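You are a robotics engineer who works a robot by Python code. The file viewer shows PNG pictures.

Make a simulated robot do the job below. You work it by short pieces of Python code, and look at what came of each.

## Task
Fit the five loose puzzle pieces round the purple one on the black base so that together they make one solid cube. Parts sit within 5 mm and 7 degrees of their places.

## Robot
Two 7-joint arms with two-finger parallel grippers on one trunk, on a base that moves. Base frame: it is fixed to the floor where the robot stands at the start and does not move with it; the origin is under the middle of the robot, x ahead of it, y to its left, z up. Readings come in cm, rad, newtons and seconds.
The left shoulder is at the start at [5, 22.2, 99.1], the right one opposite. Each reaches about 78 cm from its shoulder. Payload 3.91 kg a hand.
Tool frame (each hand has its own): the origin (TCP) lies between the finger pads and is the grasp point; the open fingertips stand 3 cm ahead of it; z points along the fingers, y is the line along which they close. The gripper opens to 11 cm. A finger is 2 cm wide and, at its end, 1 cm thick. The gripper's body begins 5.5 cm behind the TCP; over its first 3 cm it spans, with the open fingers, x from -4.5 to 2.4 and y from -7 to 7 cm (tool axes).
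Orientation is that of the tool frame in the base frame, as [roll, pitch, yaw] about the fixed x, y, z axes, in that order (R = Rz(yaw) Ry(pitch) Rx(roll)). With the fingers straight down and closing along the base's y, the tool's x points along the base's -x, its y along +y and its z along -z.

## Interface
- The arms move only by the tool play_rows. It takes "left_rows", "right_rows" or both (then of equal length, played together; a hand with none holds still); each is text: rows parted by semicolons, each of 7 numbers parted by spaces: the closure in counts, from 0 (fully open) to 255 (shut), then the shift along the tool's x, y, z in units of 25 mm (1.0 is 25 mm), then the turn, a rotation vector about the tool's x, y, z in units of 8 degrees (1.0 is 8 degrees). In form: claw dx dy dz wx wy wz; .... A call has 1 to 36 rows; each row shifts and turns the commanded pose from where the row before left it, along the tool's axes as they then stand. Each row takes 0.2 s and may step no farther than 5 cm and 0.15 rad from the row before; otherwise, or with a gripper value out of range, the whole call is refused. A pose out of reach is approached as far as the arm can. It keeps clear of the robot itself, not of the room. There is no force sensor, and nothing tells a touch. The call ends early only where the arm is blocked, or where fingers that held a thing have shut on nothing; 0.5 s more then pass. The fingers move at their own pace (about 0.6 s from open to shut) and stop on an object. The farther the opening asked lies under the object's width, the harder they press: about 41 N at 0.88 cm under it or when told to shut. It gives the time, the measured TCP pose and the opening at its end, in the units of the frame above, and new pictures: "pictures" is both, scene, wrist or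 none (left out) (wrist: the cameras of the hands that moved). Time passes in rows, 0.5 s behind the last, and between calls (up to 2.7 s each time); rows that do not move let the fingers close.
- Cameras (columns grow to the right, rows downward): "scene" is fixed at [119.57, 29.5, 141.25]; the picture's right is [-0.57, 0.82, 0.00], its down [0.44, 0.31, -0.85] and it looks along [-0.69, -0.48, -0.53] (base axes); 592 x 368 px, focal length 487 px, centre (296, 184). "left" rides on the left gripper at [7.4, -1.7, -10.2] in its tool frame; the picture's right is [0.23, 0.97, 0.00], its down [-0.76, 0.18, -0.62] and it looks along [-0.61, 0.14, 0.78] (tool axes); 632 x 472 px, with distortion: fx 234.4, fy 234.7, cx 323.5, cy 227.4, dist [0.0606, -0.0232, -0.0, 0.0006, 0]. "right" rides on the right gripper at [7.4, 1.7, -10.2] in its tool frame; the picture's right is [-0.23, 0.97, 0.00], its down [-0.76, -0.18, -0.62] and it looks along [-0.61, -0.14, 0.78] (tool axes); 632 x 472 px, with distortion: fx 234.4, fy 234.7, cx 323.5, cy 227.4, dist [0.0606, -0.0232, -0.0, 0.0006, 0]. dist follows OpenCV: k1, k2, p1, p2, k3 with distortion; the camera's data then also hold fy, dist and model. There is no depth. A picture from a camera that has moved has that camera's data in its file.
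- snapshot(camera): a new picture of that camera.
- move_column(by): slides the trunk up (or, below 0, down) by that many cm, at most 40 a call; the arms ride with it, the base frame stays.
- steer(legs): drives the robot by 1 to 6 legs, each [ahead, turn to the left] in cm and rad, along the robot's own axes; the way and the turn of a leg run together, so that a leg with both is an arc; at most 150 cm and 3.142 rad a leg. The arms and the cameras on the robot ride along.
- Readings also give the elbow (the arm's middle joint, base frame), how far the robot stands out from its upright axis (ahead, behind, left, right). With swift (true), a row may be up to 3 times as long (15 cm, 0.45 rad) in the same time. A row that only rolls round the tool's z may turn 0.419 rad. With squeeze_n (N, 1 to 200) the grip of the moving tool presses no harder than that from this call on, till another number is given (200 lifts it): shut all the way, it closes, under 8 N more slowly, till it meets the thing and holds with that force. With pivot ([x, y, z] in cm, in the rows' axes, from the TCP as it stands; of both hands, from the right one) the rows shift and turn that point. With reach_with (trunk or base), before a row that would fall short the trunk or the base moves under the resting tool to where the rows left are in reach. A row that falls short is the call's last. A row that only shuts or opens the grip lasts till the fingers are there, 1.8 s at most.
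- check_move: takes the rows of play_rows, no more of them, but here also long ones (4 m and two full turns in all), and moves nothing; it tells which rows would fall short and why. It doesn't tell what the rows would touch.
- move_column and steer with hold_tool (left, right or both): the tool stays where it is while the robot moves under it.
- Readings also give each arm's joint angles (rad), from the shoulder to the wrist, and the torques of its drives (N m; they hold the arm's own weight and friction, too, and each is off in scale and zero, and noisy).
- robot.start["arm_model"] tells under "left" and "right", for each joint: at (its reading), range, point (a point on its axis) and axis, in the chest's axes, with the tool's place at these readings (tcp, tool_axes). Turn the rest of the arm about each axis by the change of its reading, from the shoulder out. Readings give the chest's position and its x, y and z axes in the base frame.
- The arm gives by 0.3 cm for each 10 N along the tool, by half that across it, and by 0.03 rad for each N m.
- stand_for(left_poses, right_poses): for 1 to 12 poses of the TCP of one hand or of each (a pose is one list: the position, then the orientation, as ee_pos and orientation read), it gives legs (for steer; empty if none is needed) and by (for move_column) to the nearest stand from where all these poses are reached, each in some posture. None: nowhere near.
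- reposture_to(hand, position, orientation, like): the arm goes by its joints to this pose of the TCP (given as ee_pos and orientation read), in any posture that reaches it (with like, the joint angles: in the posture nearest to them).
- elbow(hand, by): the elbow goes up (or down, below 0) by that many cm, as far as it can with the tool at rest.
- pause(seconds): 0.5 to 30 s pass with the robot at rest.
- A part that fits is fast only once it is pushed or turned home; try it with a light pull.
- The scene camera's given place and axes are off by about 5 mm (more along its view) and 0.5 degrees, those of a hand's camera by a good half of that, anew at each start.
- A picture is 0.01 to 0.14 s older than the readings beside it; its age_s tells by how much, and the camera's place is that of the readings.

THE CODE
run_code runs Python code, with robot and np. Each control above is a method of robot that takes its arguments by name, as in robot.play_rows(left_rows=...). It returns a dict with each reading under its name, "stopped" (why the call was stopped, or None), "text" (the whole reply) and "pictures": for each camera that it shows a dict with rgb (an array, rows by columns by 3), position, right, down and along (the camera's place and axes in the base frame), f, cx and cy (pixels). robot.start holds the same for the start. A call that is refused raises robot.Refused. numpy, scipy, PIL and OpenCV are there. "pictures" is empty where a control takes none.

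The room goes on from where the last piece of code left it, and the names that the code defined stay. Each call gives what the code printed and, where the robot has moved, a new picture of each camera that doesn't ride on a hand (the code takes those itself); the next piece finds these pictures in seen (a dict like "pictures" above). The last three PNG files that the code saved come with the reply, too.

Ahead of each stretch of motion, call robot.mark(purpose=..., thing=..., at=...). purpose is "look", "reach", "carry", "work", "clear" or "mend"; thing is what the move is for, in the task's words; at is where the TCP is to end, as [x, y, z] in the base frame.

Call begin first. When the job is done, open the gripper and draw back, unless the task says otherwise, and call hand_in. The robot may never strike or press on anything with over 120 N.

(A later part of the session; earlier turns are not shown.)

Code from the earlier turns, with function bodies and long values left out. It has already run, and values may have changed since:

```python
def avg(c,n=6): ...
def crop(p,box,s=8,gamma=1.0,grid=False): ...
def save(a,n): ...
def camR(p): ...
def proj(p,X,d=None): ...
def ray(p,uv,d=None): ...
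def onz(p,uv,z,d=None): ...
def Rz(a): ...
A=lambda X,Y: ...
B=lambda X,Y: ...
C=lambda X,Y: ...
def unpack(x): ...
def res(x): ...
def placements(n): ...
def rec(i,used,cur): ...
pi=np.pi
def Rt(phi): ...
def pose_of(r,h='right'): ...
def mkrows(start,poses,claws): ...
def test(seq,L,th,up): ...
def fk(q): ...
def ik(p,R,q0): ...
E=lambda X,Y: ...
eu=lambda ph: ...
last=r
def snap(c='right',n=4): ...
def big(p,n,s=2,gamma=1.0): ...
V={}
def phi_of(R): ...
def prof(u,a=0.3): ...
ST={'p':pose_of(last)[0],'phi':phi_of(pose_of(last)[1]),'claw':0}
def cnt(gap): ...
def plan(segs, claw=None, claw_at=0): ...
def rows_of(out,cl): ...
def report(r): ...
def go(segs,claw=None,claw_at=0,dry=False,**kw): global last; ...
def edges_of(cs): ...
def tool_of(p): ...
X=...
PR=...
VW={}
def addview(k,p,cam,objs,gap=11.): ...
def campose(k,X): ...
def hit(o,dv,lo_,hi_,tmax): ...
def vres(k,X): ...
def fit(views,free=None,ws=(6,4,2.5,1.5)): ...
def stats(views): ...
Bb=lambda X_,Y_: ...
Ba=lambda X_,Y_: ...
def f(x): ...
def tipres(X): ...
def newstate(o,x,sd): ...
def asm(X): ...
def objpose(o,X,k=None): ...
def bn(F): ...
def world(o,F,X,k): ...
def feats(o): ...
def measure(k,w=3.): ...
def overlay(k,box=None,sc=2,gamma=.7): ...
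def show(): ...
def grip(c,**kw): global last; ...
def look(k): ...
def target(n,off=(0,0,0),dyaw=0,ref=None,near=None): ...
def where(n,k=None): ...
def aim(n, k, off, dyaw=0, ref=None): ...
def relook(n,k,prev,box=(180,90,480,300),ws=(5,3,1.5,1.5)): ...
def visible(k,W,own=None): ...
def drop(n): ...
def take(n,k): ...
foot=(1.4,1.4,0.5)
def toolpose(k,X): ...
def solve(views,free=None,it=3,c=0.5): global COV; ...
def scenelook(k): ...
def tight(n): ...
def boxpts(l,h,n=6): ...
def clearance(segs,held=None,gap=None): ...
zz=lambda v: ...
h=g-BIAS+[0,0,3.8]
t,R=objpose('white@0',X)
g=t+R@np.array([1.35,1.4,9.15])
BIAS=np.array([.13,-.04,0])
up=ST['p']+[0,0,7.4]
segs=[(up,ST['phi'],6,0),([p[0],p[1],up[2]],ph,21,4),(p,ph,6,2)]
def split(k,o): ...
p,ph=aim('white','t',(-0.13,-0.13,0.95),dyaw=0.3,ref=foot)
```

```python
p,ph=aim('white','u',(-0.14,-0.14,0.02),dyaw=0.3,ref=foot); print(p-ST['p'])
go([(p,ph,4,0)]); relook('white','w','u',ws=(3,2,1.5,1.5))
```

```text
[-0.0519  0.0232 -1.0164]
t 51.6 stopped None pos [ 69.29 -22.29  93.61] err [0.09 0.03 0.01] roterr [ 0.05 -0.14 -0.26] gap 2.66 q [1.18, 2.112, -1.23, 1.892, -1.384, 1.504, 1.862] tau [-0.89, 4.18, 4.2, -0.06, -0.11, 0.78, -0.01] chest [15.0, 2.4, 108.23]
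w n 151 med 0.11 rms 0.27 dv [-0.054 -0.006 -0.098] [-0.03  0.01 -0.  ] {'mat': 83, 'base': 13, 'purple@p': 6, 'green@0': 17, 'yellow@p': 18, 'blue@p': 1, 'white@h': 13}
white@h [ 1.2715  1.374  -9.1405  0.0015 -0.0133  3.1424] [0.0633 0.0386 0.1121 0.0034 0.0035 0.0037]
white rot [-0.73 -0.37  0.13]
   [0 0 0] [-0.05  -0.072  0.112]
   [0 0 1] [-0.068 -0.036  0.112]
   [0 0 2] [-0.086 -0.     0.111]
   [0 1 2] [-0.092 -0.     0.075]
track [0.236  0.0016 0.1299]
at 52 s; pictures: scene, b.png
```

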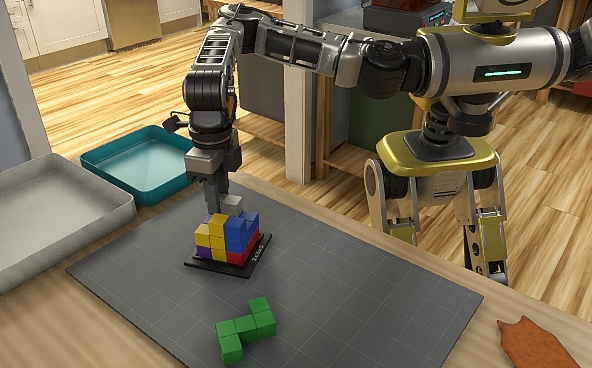

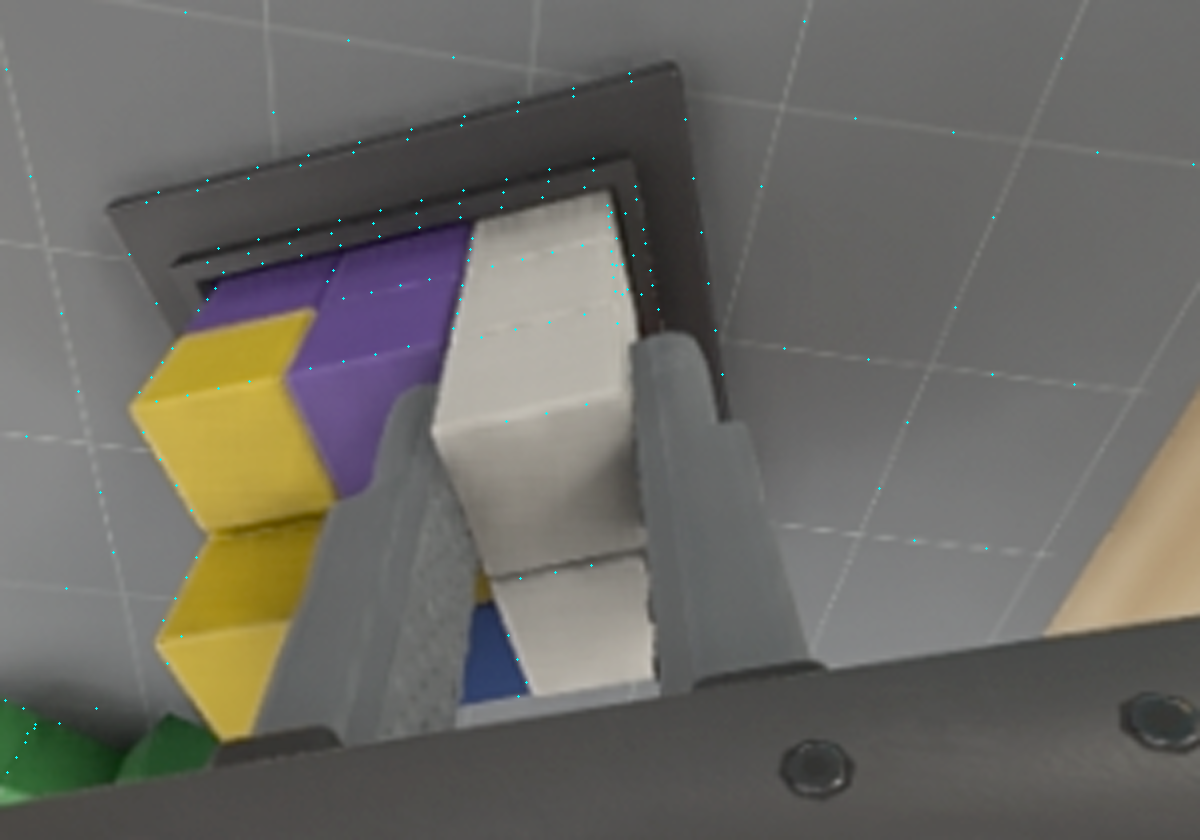

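```python
a,T=asm(X)
go([(ST['p']+T@np.array([-0.11,-0.03,0.05]),ST['phi']+0.1,2,0)]); relook('white','x','w',ws=(2,1.5,1.5))
```

```text
t 52.2 stopped None pos [ 69.32 -22.35  93.68] err [0.22 0.03 0.03] roterr [ 0.24 -0.56  0.04] gap 2.66 q [1.182, 2.119, -1.232, 1.899, -1.384, 1.499, 1.857] tau [-0.77, 4.88, 3.77, 0.11, -0.06, 1.31, -0.1] chest [15.02, 2.4, 108.23]
x n 152 med 0.12 rms 0.27 dv [ 0.038 -0.125 -0.19 ] [ 0.06 -0.07  0.22] {'mat': 83, 'base': 13, 'purple@p': 6, 'green@0': 18, 'yellow@p': 18, 'blue@p': 1, 'white@h': 13}
white@h [ 1.2703  1.3724 -9.141   0.0016 -0.0132  3.1423] [0.0633 0.0386 0.1121 0.0034 0.0035 0.0037]
white rot [-0.71 -0.65  0.22]
   [0 0 0] [-0.058 -0.075  0.12 ]
   [0 0 1] [-0.09  -0.04   0.119]
   [0 0 2] [-0.122 -0.006  0.119]
   [0 1 2] [-0.132 -0.006  0.084]
track [0.2876 0.0446 0.0879]
at 52 s; pictures: scene, b.png
```

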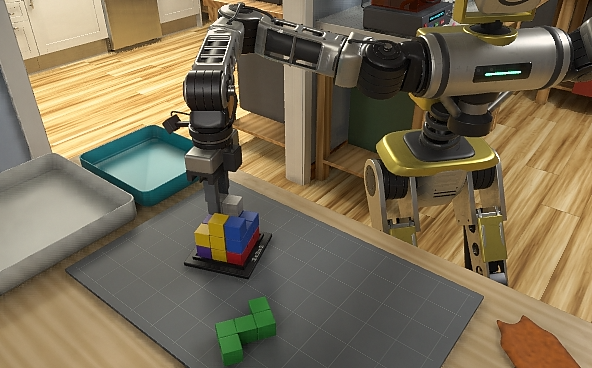

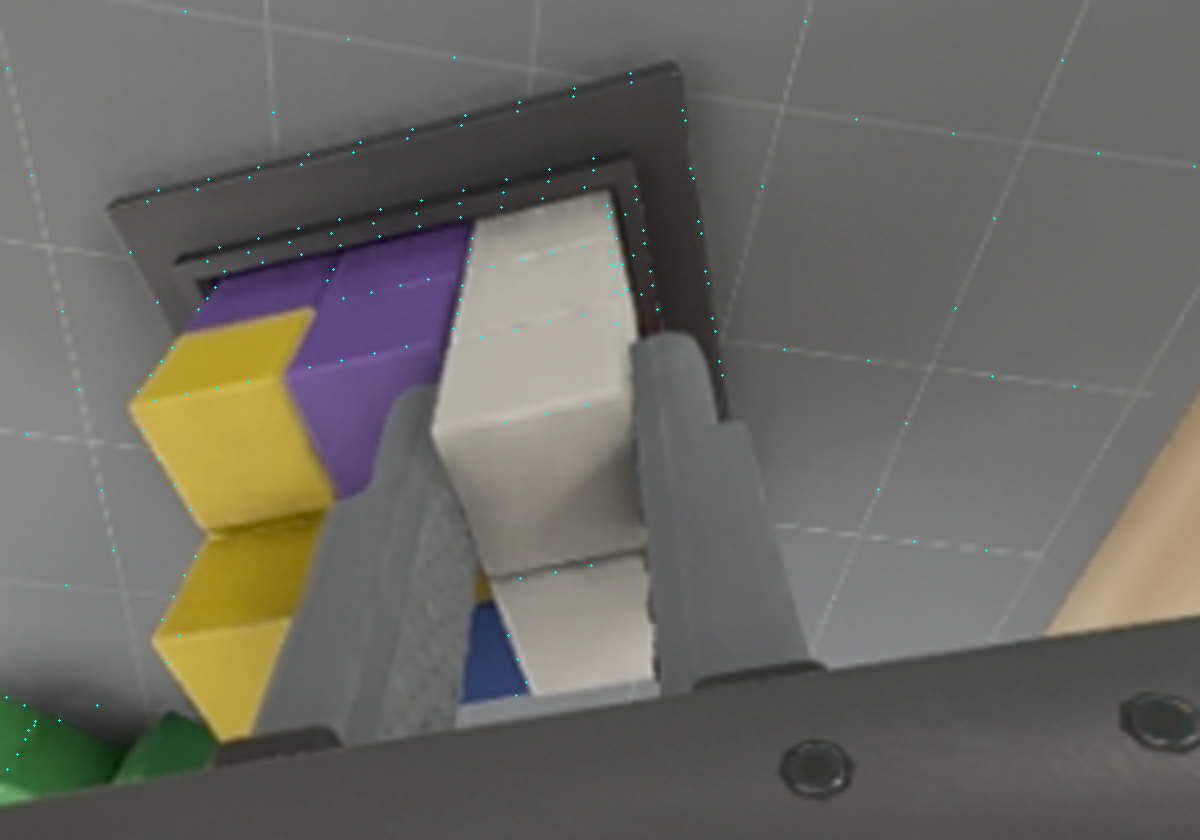

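```python
go([(ST['p']+T@np.array([0.04,0.0,0.14]),ST['phi'],2,0)]); relook('white','y','x',ws=(2,1.5,1.5))
```

```text
t 52.6 stopped None pos [ 69.32 -22.35  93.69] err [ 0.18  0.02 -0.1 ] roterr [ 0.24 -0.56  0.16] gap 2.66 q [1.182, 2.119, -1.232, 1.901, -1.384, 1.499, 1.857] tau [-1.01, 5.15, 4.65, -0.03, 0.11, 1.44, -0.04] chest [15.04, 2.39, 108.22]
y n 154 med 0.09 rms 0.28 dv [ 0.028 -0.121 -0.192] [ 0.05  0.01 -0.04] {'mat': 82, 'base': 13, 'purple@p': 7, 'green@0': 18, 'yellow@p': 19, 'blue@p': 1, 'white@h': 14}
white@h [ 1.2709  1.3718 -9.1397  0.0017 -0.0134  3.1424] [0.0632 0.0382 0.1121 0.0033 0.0035 0.0037]
white rot [-0.73 -0.78  0.55]
   [0 0 0] [-0.052 -0.068  0.127]
   [0 0 1] [-0.09  -0.032  0.127]
   [0 0 2] [-0.129  0.003  0.126]
   [0 1 2] [-0.155  0.003  0.09 ]
track [ 0.2367  0.0359 -0.0467]
at 53 s; pictures: scene, b.png
```

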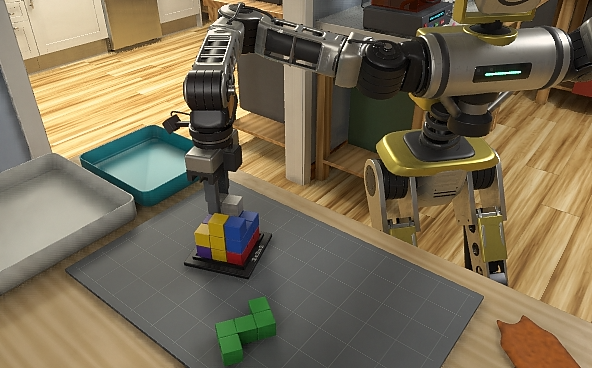

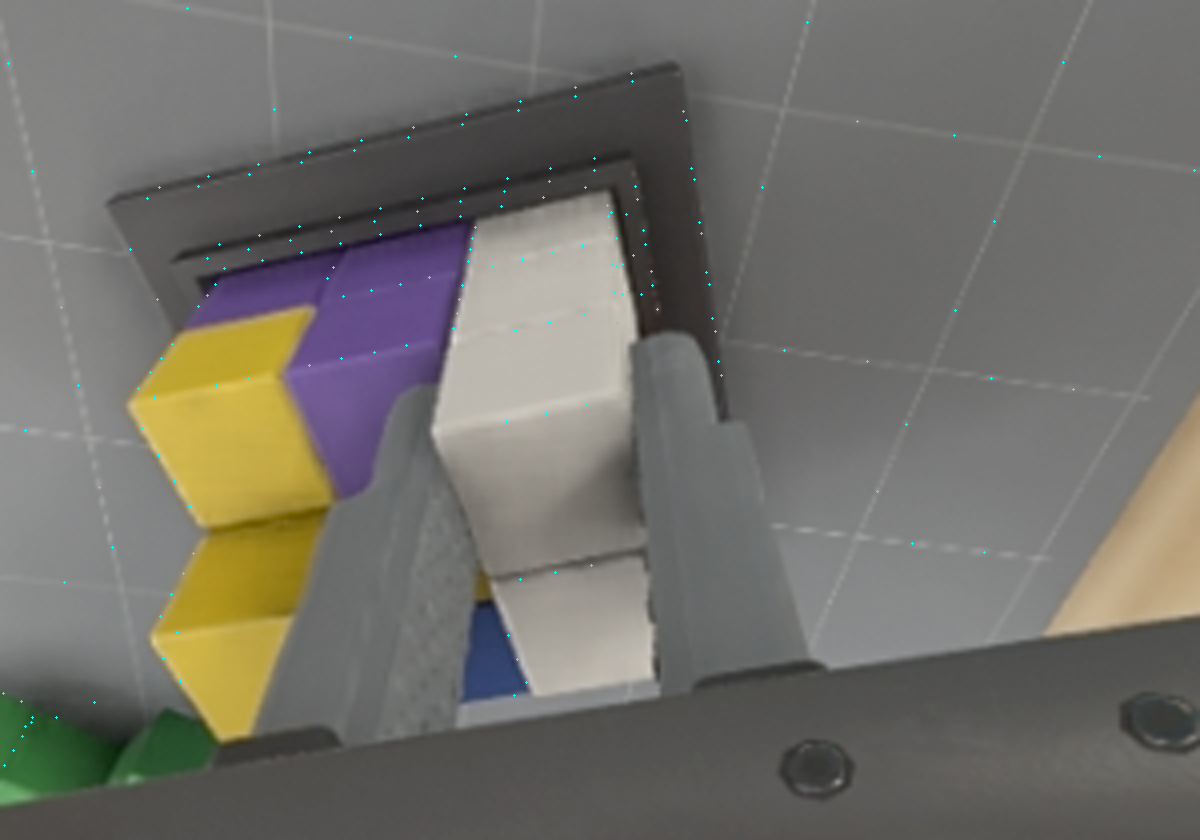

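```python
go([(ST['p']+T@np.array([0.17,0.06,-0.13]),ST['phi']-0.15,2,0)])
assert abs(last['right_joint torques'][5])<0.6
robot.mark(purpose='clear',thing='white puzzle piece',at=(ST['p']+[0,0,4]).round(1).tolist())
grip(cnt(4.0)); drop('white')
look('z'); fit(['z'],['v_z'],ws=(3,1.5)); fit(['z'],['v_z','white@p'],ws=(3,1.5,1.5)); stats(['z']); where('white')
save(overlay('z',(180,90,480,300),4),'b.png')
t,R=objpose('green@0',X); g=t+R@np.array([4.2,4.2,3.6]); ph=np.degrees(X['green@0'][2])-180; print(g,ph)
BIAS=np.array([.16,-.03,0])
h=g-BIAS+[0,0,3.5]; up=ST['p']+[0,0,4.2]
segs=[(up,ST['phi'],4,0),([h[0],h[1],up[2]],ph,21,1),(h,ph,8,8)]
print(clearance(segs,gap=4.0),clearance(segs,gap=11))
```

```text
t 53.2 stopped None pos [ 69.39 -22.42  93.71] err [ 0.11 -0.16  0.05] roterr [-0.04 -0.23  0.25] gap 2.66 q [1.178, 2.112, -1.229, 1.894, -1.384, 1.504, 1.857] tau [-1.16, 4.06, 4.87, -0.32, -0.02, 0.82, 0.0] chest [15.0, 2.39, 108.23]
Traceback (most recent call last):
  File "code40", line 3, in <module>
    assert abs(last['right_joint torques'][5])<0.6
           ^^^^^^^^^^^^^^^^^^^^^^^^^^^^^^^^^^^^^^^
AssertionError
at 53 s; pictures: scene
```

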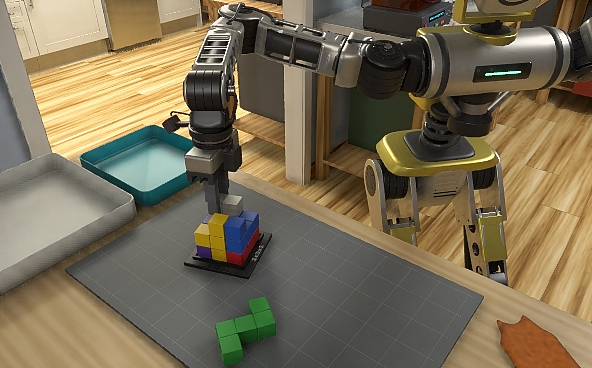

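```python
robot.mark(purpose='clear',thing='white puzzle piece',at=(ST['p']+[0,0,4]).round(1).tolist())
grip(cnt(4.0)); drop('white')
look('z'); fit(['z'],['v_z'],ws=(3,1.5)); scenelook('z'); fit(['z','sz'],['v_z','white@p'],ws=(3,1.5,1.5)); stats(['z']); where('white'); print('track',toolpose('z',X)[0]-ST['p'])
save(overlay('z',(180,90,480,300),4),'b.png'); save(crop(V['z'],(215,115,365,205),9,0.5),'c.png')
t,R=objpose('green@0',X); g=t+R@np.array([4.2,4.2,3.6]); ph=np.degrees(X['green@0'][2])-180; print(g,ph)
BIAS=np.array([.16,-.03,0])
h=g-BIAS+[0,0,3.5]; up=ST['p']+[0,0,4.2]
segs=[(up,ST['phi'],4,0),([h[0],h[1],up[2]],ph,22,1),(h,ph,8,8)]
print(clearance(segs,gap=4.0),clearance(segs,gap=11))
```

```text
t 53.7 stopped None pos [ 69.36 -22.28  93.5 ] err [ 0.08 -0.02 -0.16] roterr [-0.04 -0.23  0.25] gap 4.08 q [1.178, 2.112, -1.232, 1.894, -1.386, 1.503, 1.859] tau [-0.08, 3.89, 5.89, -0.46, -0.07, 0.16, -0.02] chest [15.01, 2.38, 108.23]
z n 137 med 0.11 rms 0.28 dv [-0.105 -0.137 -0.077] [ 0.02 -0.05 -0.06] {'mat': 81, 'base': 11, 'purple@p': 6, 'green@0': 16, 'yellow@p': 12, 'white@p': 11}
white rot [-0.37 -0.19  0.69]
   [0 0 0] [ 0.006 -0.036  0.111]
   [0 0 1] [-0.003 -0.018  0.111]
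   [0 0 2] [-0.012 -0.     0.111]
   [0 1 2] [-0.046 -0.     0.093]
track [ 0.1348 -0.0526 -0.0404]
[84.3737 -4.2009 87.3174] -126.48899141236254
0.37w 0.37w 0.39w 1.43w 1.89w 1.85w 1.85w 1.85w 1.85w 1.85w 1.91w 1.95y 1.95y 1.95y 2.12y 3.17b 4.59b 6.15b 7.29g 6.08g 4.82g 3.56g 2.35g 1.56g 1.3g | step 1.76 0.142
0.21y 0.21y 0.3y 1.49y 1.95y 1.95y 1.95y 1.95y 1.85w 1.85w 1.84w 1.85w 1.95y 1.95y 1.95y 2.4y 4.06y 6.05y 7.34g 6.18g 4.98g 3.73g 2.59g 1.93g 1.74g | step 1.76 0.142
0.37 0.21
at 54 s; pictures: scene, b.png, c.png
```

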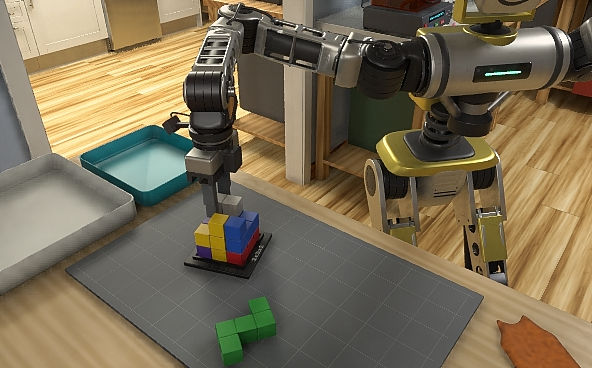

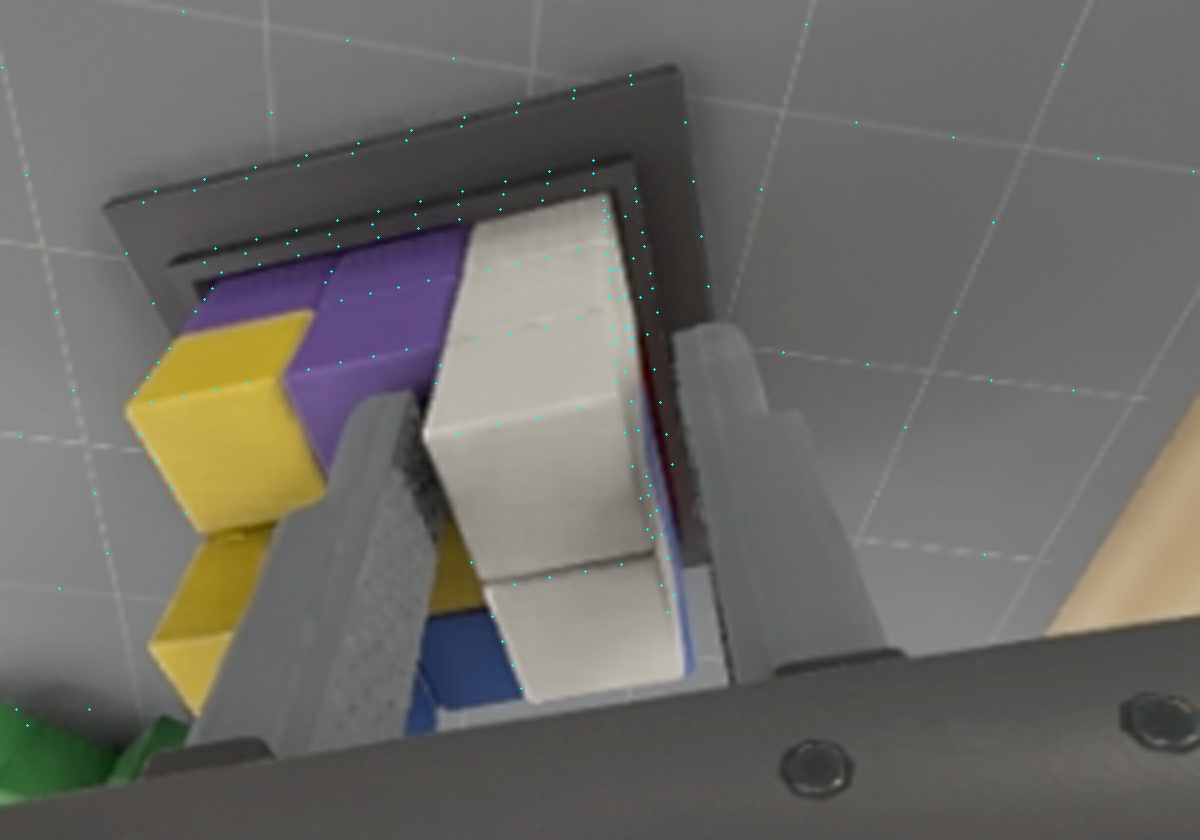

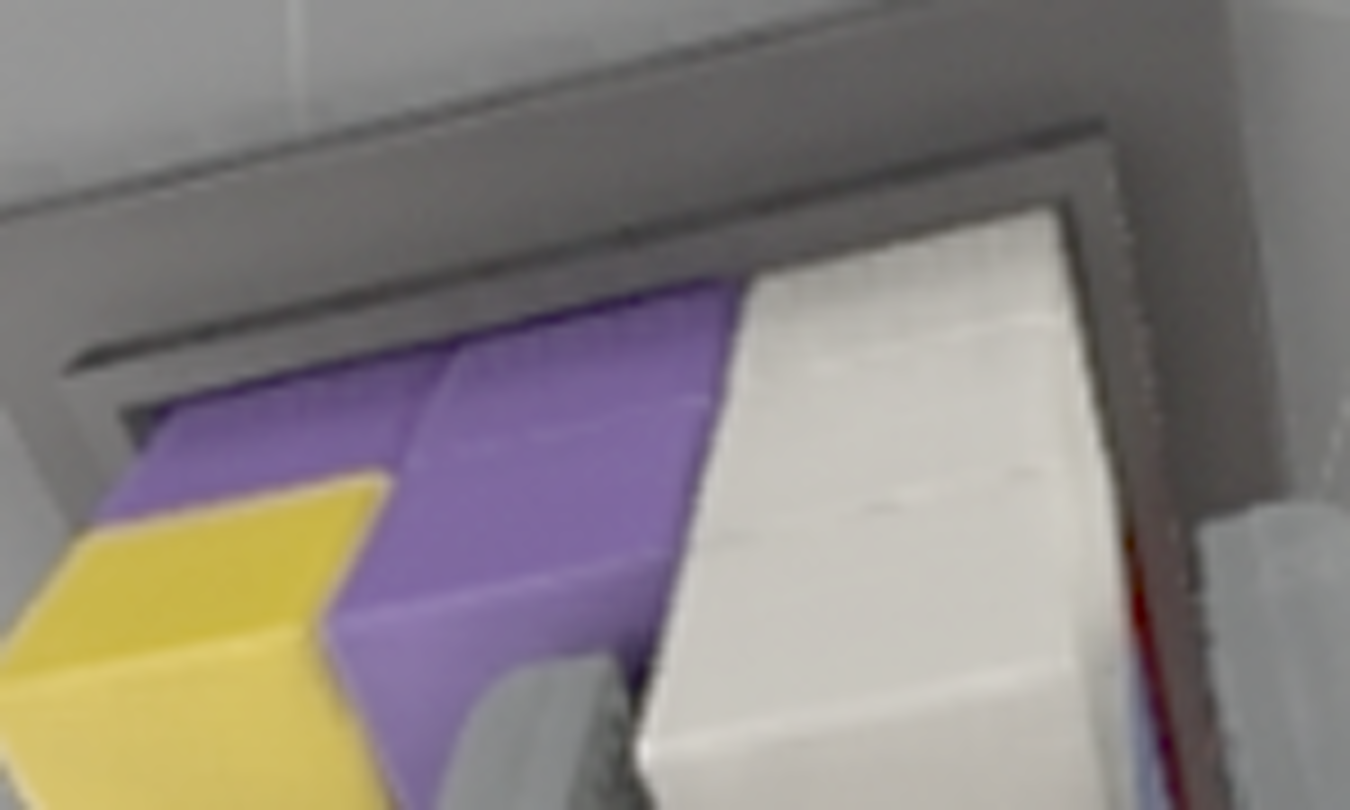

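```python
robot.mark(purpose='reach',thing='green puzzle piece',at=g.round(1).tolist())
gg=g-BIAS
segs=[(up,ST['phi'],4,0),([h[0],h[1],up[2]],ph,22,1),(gg,ph,11,6)]
clearance(segs,gap=10.4)
go(segs,claw=cnt(10.4),claw_at=8)
look('A'); fit(['A'],['v_A'],ws=(3,2,1.5)); stats(['A']); print('track',toolpose('A',X)[0]-ST['p'],toolpose('A',X)[0]-g,last['right_elbow'])
scenelook('A')
save(overlay('A'),'a.png'); save(overlay('sA',(175,190,285,285),10),'b.png')
```

```text
0.21y 0.21y 0.31y 1.49y 1.95y 1.95y 1.95y 1.95y 1.85w 1.85w 1.84w 1.85w 1.95y 1.95y 1.95y 2.46y 4.1y 6.07y 8.03y 8.17g 7.57g 6.52g 5.18g 3.85g 2.53g 1.33g 0.85g 0.85g 0.85g 0.85g | step 1.52 0.142
t 60.0 stopped None pos [84.31 -4.17 87.2 ] err [ 0.1   0.   -0.12] roterr [0.23 0.02 0.  ] gap 10.38 q [1.08, 1.239, -0.946, 1.216, -1.768, 1.662, -0.22] tau [13.21, 5.53, 5.21, 1.14, 0.04, -0.05, -0.01] chest [15.04, 2.39, 108.08]
A n 123 med 0.12 rms 0.31 dv [-0.039 -0.013 -0.12 ] [-0.01 -0.11  0.1 ] {'mat': 53, 'green@0': 70}
track [ 0.193  -0.0401 -0.1026] [ 0.033  -0.0101 -0.1026] [61.08, -21.4, 104.0]
at 60 s; pictures: scene, a.png, b.png
```

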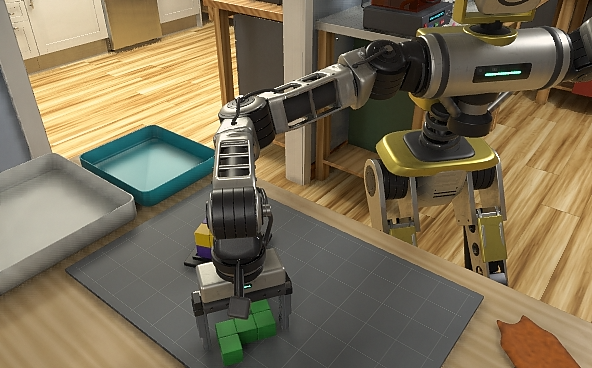

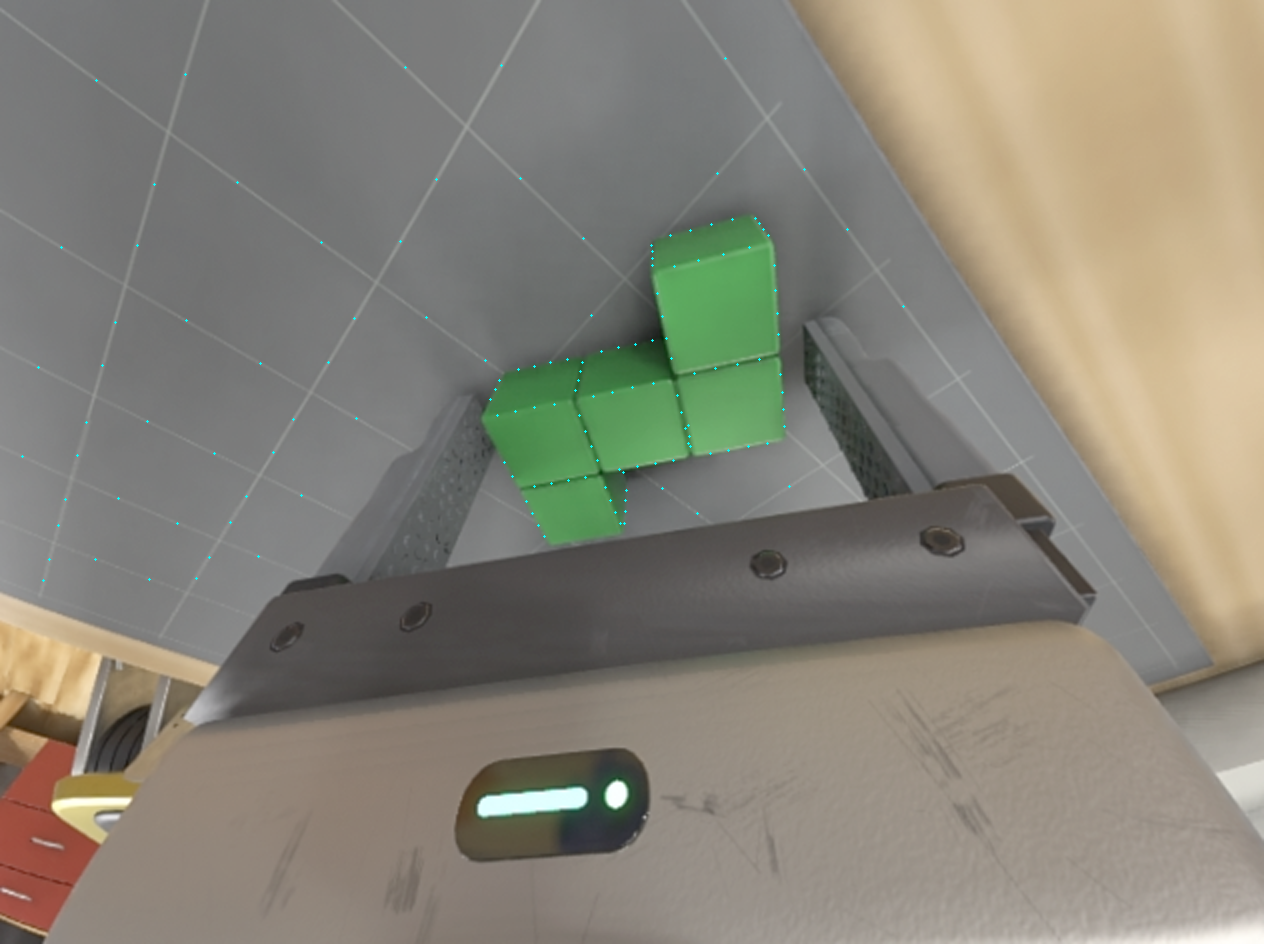

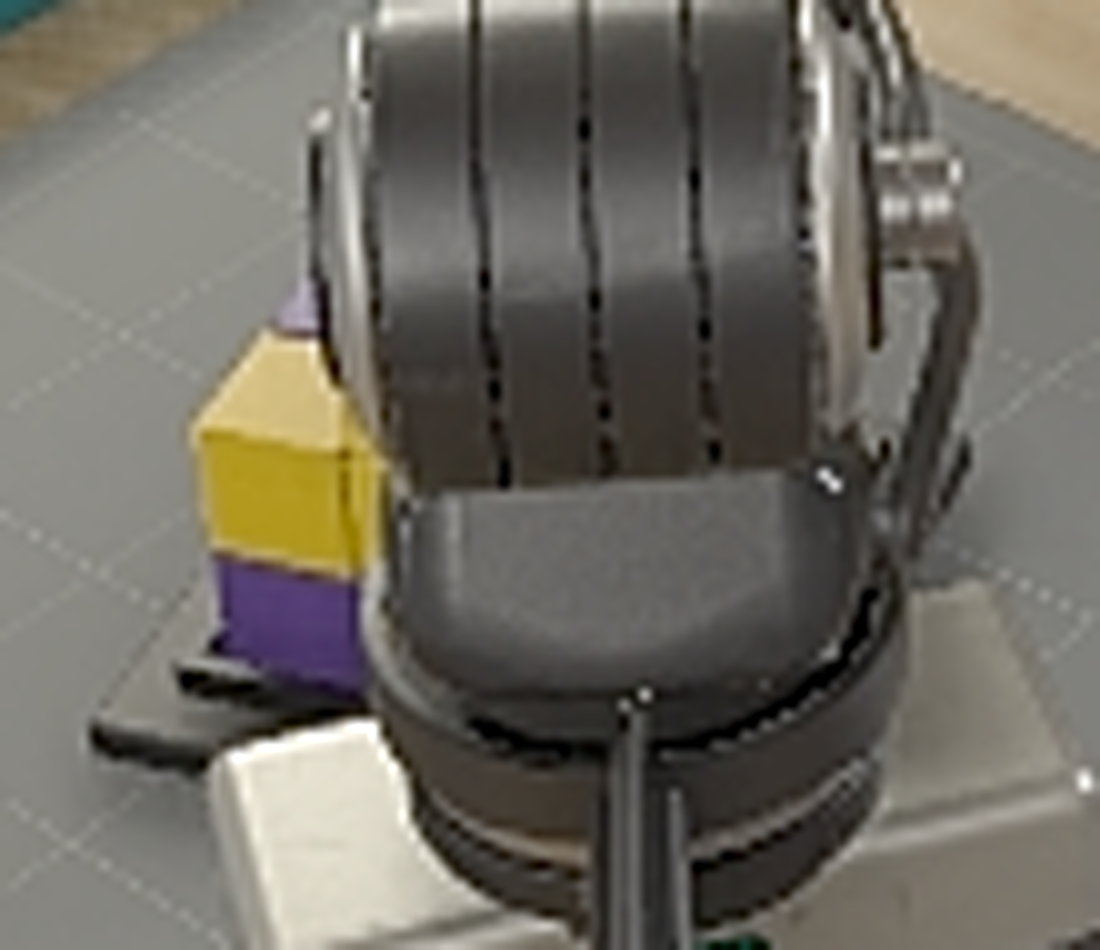

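```python
del VW['sA']
grip(255); take('green','B')
```

```text
t 61.4 stopped None pos [84.31 -4.18 87.19] err [ 0.1  -0.01 -0.13] roterr [0.23 0.02 0.  ] gap 8.27 q [1.08, 1.241, -0.946, 1.216, -1.768, 1.662, -0.22] tau [13.43, 5.14, 5.28, 1.2, -0.04, -0.01, -0.03] chest [15.04, 2.39, 108.08]
expected [ 4.2084  4.1753 -3.457  -0.004   0.0006 -3.1415]
B n 113 med 0.1 rms 0.29 dv [-0.024 -0.036 -0.107] [-0.05 -0.11  0.07] {'mat': 56, 'green@h': 57}
green@h [ 4.2095  4.2116 -3.4196 -0.0093  0.0084 -3.141 ] [0.016  0.0149 0.036  0.005  0.0041 0.0017]
track [ 0.1956 -0.0478 -0.1237]
at 61 s; pictures: scene, b.png
```

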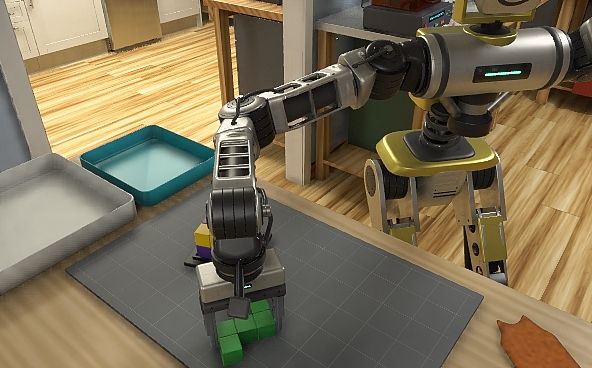

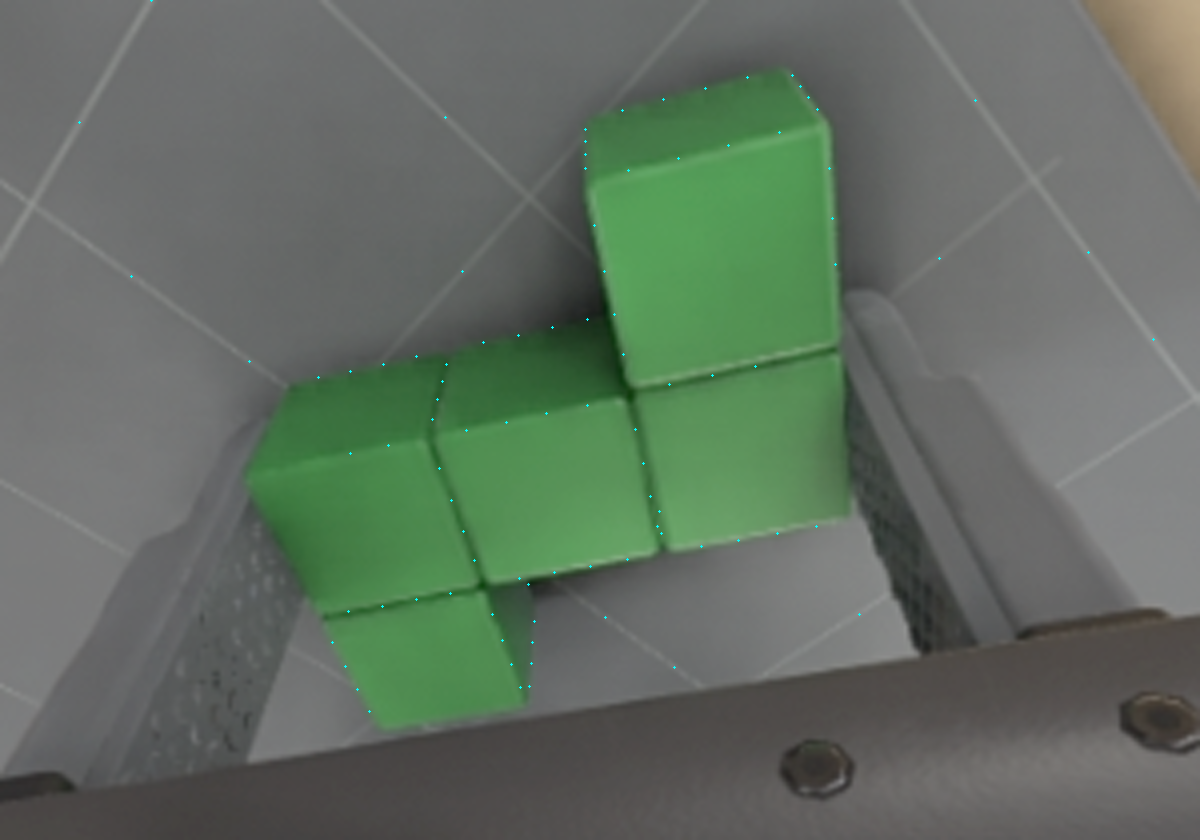

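```python
tight('green')
BIAS=np.array([.17,-.06,0])
p,ph=target('green',(-0.04,-0.03,3.6),near=-162); p=p-BIAS; print(p,ph)
up=ST['p']+[0,0,11]
segs=[(up,ST['phi'],7,0),([p[0],p[1],up[2]],ph,10,4),(p,ph,4,2)]
assert clearance(segs,'green')>0.5
robot.mark(purpose='carry',thing='green puzzle piece',at=target('green',near=-162)[0].round(1).tolist())
go(segs); relook('green','C','B'); scenelook('C')
PR['white@p']=(np.array([-.02,2.77,0.01,0,0,-pi/2]),np.array([.1,.1,.03,.005,.005,.02]))
fit(['C','sC','z','sz','q','sq','t','st','u'],['v_C','green@h','white@p','yellow@p','blue@p','v_z','v_q','v_t','v_u'],ws=(2,1.5,1.5)); stats(['C','sC']); show(); where('green','C')
for n in['white','yellow','blue']: where(n)
save(overlay('sC',(175,180,285,285),10),'a.png'); save(overlay('C',(180,90,480,300),4),'b.png')
```

```text
[ 71.167  -18.7769  97.1877] -162.2675231626331
9.09b 9.1b 9.25r 8.95b 7.65b 5.62b 3.45b 2.15b 1.95b 1.92b 1.9b 1.69w 1.28w 0.88w 0.71w | step 2.85 0.089
t 64.7 stopped None pos [ 71.22 -18.91  96.94] err [ 0.05 -0.13 -0.25] roterr [-0.14 -0.05 -0.03] gap 8.27 q [1.162, 1.979, -1.054, 1.833, -1.381, 1.662, 0.387] tau [1.83, 3.83, 5.83, -0.75, -0.18, -0.11, -0.05] chest [14.89, 2.3, 107.88]
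C n 200 med 0.12 rms 0.39 dv [ 0.083 -0.039 -0.044] [-0.08 -0.02 -0.03] {'mat': 95, 'base': 5, 'purple@p': 3, 'red@p': 4, 'yellow@p': 18, 'blue@p': 17, 'green@h': 58}
green@h [ 4.2108  4.2037 -3.4459 -0.009   0.0081 -3.1414] [0.0132 0.012  0.0261 0.003  0.0028 0.0015]
green rot [-0.4   0.55  0.02]
   [0 2 2] [-0.076  0.075  3.51 ]
   [1 2 2] [-0.076  0.076  3.483]
   [1 1 2] [-0.075  0.076  3.503]
   [1 0 2] [-0.073  0.076  3.523]
   [2 0 2] [-0.073  0.078  3.496]
track [ 0.1105  0.0222 -0.0732]
C n 200 med 0.12 rms 0.35 dv [ 0.085 -0.02  -0.047] [-0.05 -0.01 -0.02] {'mat': 95, 'base': 5, 'purple@p': 3, 'red@p': 4, 'yellow@p': 18, 'blue@p': 17, 'green@h': 58}
sC n 337 med 0.1 rms 0.3 dv [0. 0. 0.] [0. 0. 0.] {'mat': 206, 'base': 41, 'purple@p': 5, 'red@p': 5, 'yellow@p': 28, 'blue@p': 29, 'white@p': 1, 'green@h': 22}
yellow@p [ 5.6176  2.7816  0.0079  0.0009 -0.005   0.0019] [0.0154 0.0197 0.0119 0.003  0.0024 0.0045]
blue@p [-0.055   2.792   2.7698  0.0016 -0.0016  0.0051] [0.0167 0.0182 0.0247 0.0042 0.0024 0.0028]
white@p [ 0.0003  2.7972  0.041   0.0017 -0.0026 -1.5574] [0.0369 0.0415 0.0229 0.0046 0.0043 0.0078]
green@h [ 4.2038  4.2067 -3.4329 -0.0094  0.0073 -3.1413] [0.0126 0.0119 0.025  0.003  0.0028 0.0015]
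green rot [-0.44  0.48  0.03]
   [0 2 2] [-0.077  0.072  3.53 ]
   [1 2 2] [-0.077  0.073  3.506]
   [1 1 2] [-0.076  0.073  3.528]
   [1 0 2] [-0.074  0.074  3.549]
   [2 0 2] [-0.074  0.075  3.526]
white rot [-0.15 -0.1   0.77]
   [0 0 0] [0.017 0.02  0.047]
   [0 0 1] [0.012 0.027 0.047]
   [0 0 2] [0.007 0.034 0.047]
   [0 1 2] [-0.031  0.034  0.04 ]
yellow rot [ 0.05 -0.28  0.11]
   [2 1 0] [ 0.008 -0.017  0.016]
   [2 1 1] [-0.006 -0.02   0.016]
   [2 1 2] [-0.02  -0.022  0.016]
   [1 1 1] [-0.006 -0.025  0.002]
   [2 0 1] [-0.001 -0.02   0.014]
blue rot [ 0.09 -0.09  0.29]
   [0 1 1] [-0.064 -0.003 -0.026]
   [0 2 1] [-0.079 -0.003 -0.021]
   [1 2 1] [-0.079  0.011 -0.017]
   [2 2 1] [-0.079  0.025 -0.012]
   [2 2 2] [-0.083  0.021 -0.012]
at 65 s; pictures: scene, a.png, b.png
```

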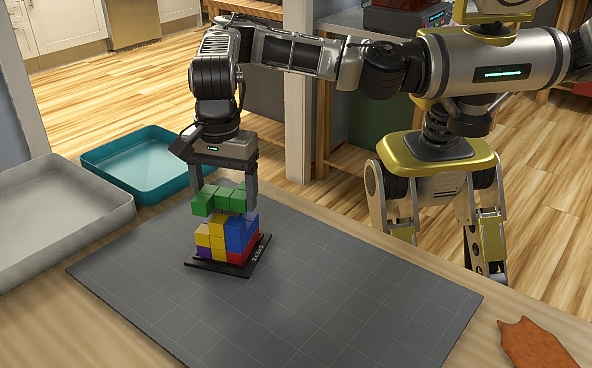

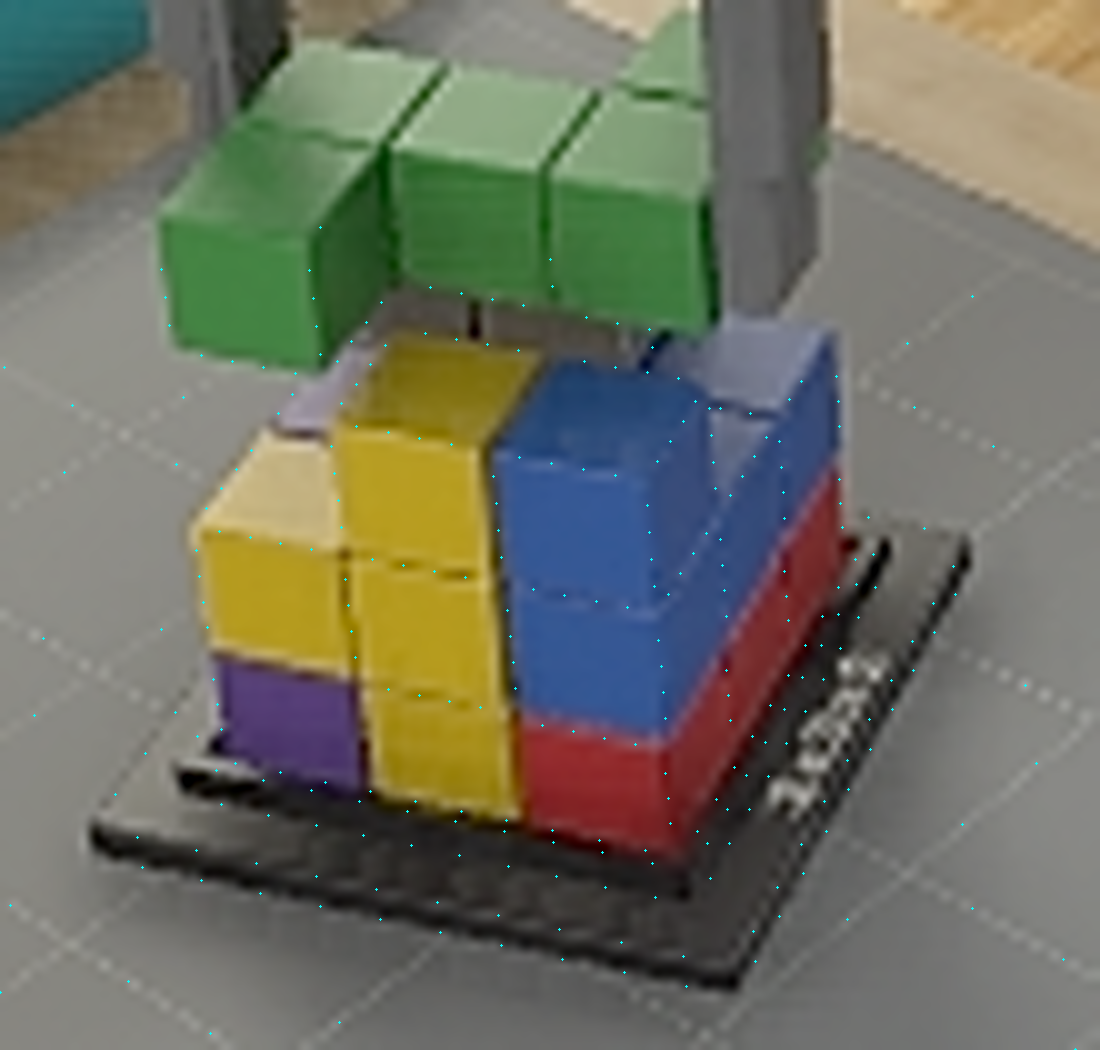

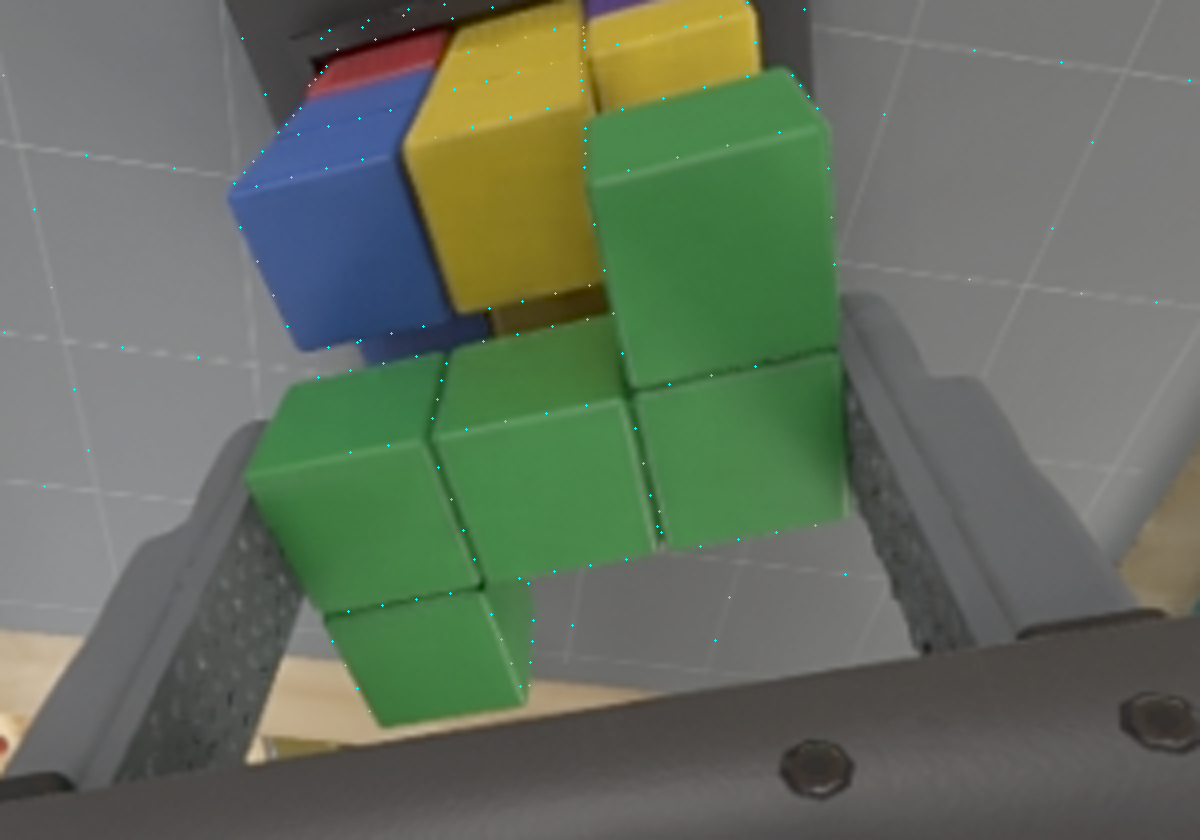

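```python
p,ph=aim('green','C',(-0.04,0.0,2.95),dyaw=0.55); print(p-ST['p'],ph-ST['phi'])
go([(p,ph,3,0)]); relook('green','D','C',ws=(2,1.5,1.5))
```

```text
[ 0.0565 -0.059  -0.5776] 0.5202353349066868
t 65.6 stopped None pos [ 71.31 -18.95  96.36] err [ 0.09 -0.11 -0.25] roterr [0.03 0.01 0.02] gap 8.27 q [1.159, 1.981, -1.072, 1.833, -1.384, 1.642, 0.374] tau [2.25, 4.85, 5.92, -0.11, -0.08, -0.09, -0.01] chest [14.89, 2.3, 107.88]
D n 199 med 0.12 rms 0.42 dv [ 0.01  -0.011 -0.123] [-0.16 -0.04 -0.07] {'mat': 96, 'base': 5, 'purple@p': 3, 'red@p': 4, 'yellow@p': 10, 'blue@p': 16, 'white@p': 8, 'green@h': 57}
green@h [ 4.2087  4.2052 -3.4444 -0.0091  0.008  -3.141 ] [0.0133 0.0124 0.0261 0.0031 0.0028 0.0015]
green rot [-0.39  0.56  0.58]
   [0 2 2] [-0.037 -0.079  2.947]
   [1 2 2] [-0.037 -0.05   2.919]
   [1 1 2] [-0.008 -0.05   2.938]
   [1 0 2] [ 0.02  -0.05   2.956]
   [2 0 2] [ 0.02  -0.022  2.929]
track [ 0.157  -0.02   -0.0625]
at 66 s; pictures: scene, b.png
```

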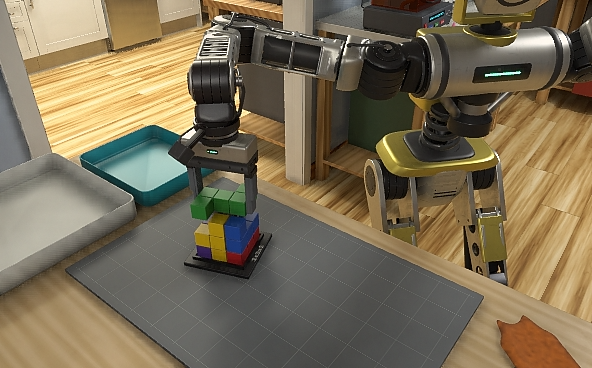

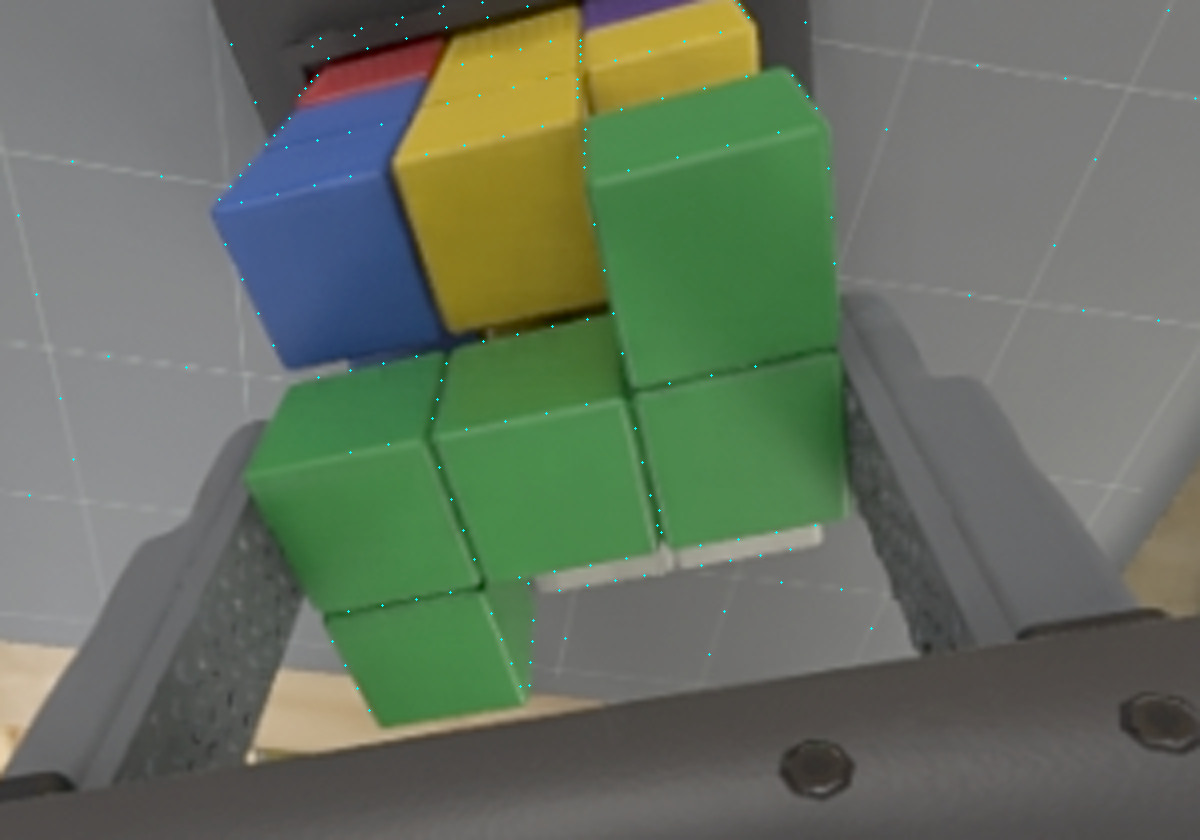

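```python
fit(['C','D','z','sz'],['v_D','v_z','white@p'],ws=(2,1.5,1.5)); where('white')
p1,ph=aim('green','D',(-0.03,0.0,2.8),dyaw=0.4); p2,ph=aim('green','D',(-0.03,0.0,2.1),dyaw=0.4); print(p1-ST['p'])
go([(p1,ph,2,0),(p2,ph,4,1)]); relook('green','E','D',ws=(4,2,1.5,1.5))
```

```text
white rot [-0.15 -0.1   0.77]
   [0 0 0] [0.017 0.018 0.048]
   [0 0 1] [0.012 0.025 0.048]
   [0 0 2] [0.008 0.033 0.048]
   [0 1 2] [-0.03   0.032  0.04 ]
[-0.0361  0.0411 -0.1374]
t 66.8 stopped None pos [ 71.35 -18.88  95.62] err [ 0.16 -0.09 -0.15] roterr [0.01 0.07 0.21] gap 8.27 q [1.154, 1.983, -1.094, 1.841, -1.388, 1.614, 0.377] tau [2.11, 4.9, 5.88, -0.11, -0.02, -0.07, 0.01] chest [14.89, 2.3, 107.88]
E n 185 med 0.15 rms 0.41 dv [0.031 0.005 0.039] [-0.13 -0.03 -0.03] {'mat': 91, 'base': 5, 'purple@p': 3, 'red@p': 4, 'yellow@p': 11, 'blue@p': 16, 'white@p': 8, 'green@h': 47}
green@h [ 4.204   4.2038 -3.4403 -0.0102  0.0072 -3.1417] [0.0138 0.0133 0.0266 0.0032 0.003  0.0017]
green rot [-0.44  0.61  0.53]
   [0 2 2] [-0.037 -0.003  2.145]
   [1 2 2] [-0.037  0.023  2.115]
   [1 1 2] [-0.011  0.023  2.136]
   [1 0 2] [0.015 0.024 2.157]
   [2 0 2] [0.015 0.049 2.127]
track [ 0.1657  0.0066 -0.0292]
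at 67 s; pictures: scene, b.png
```

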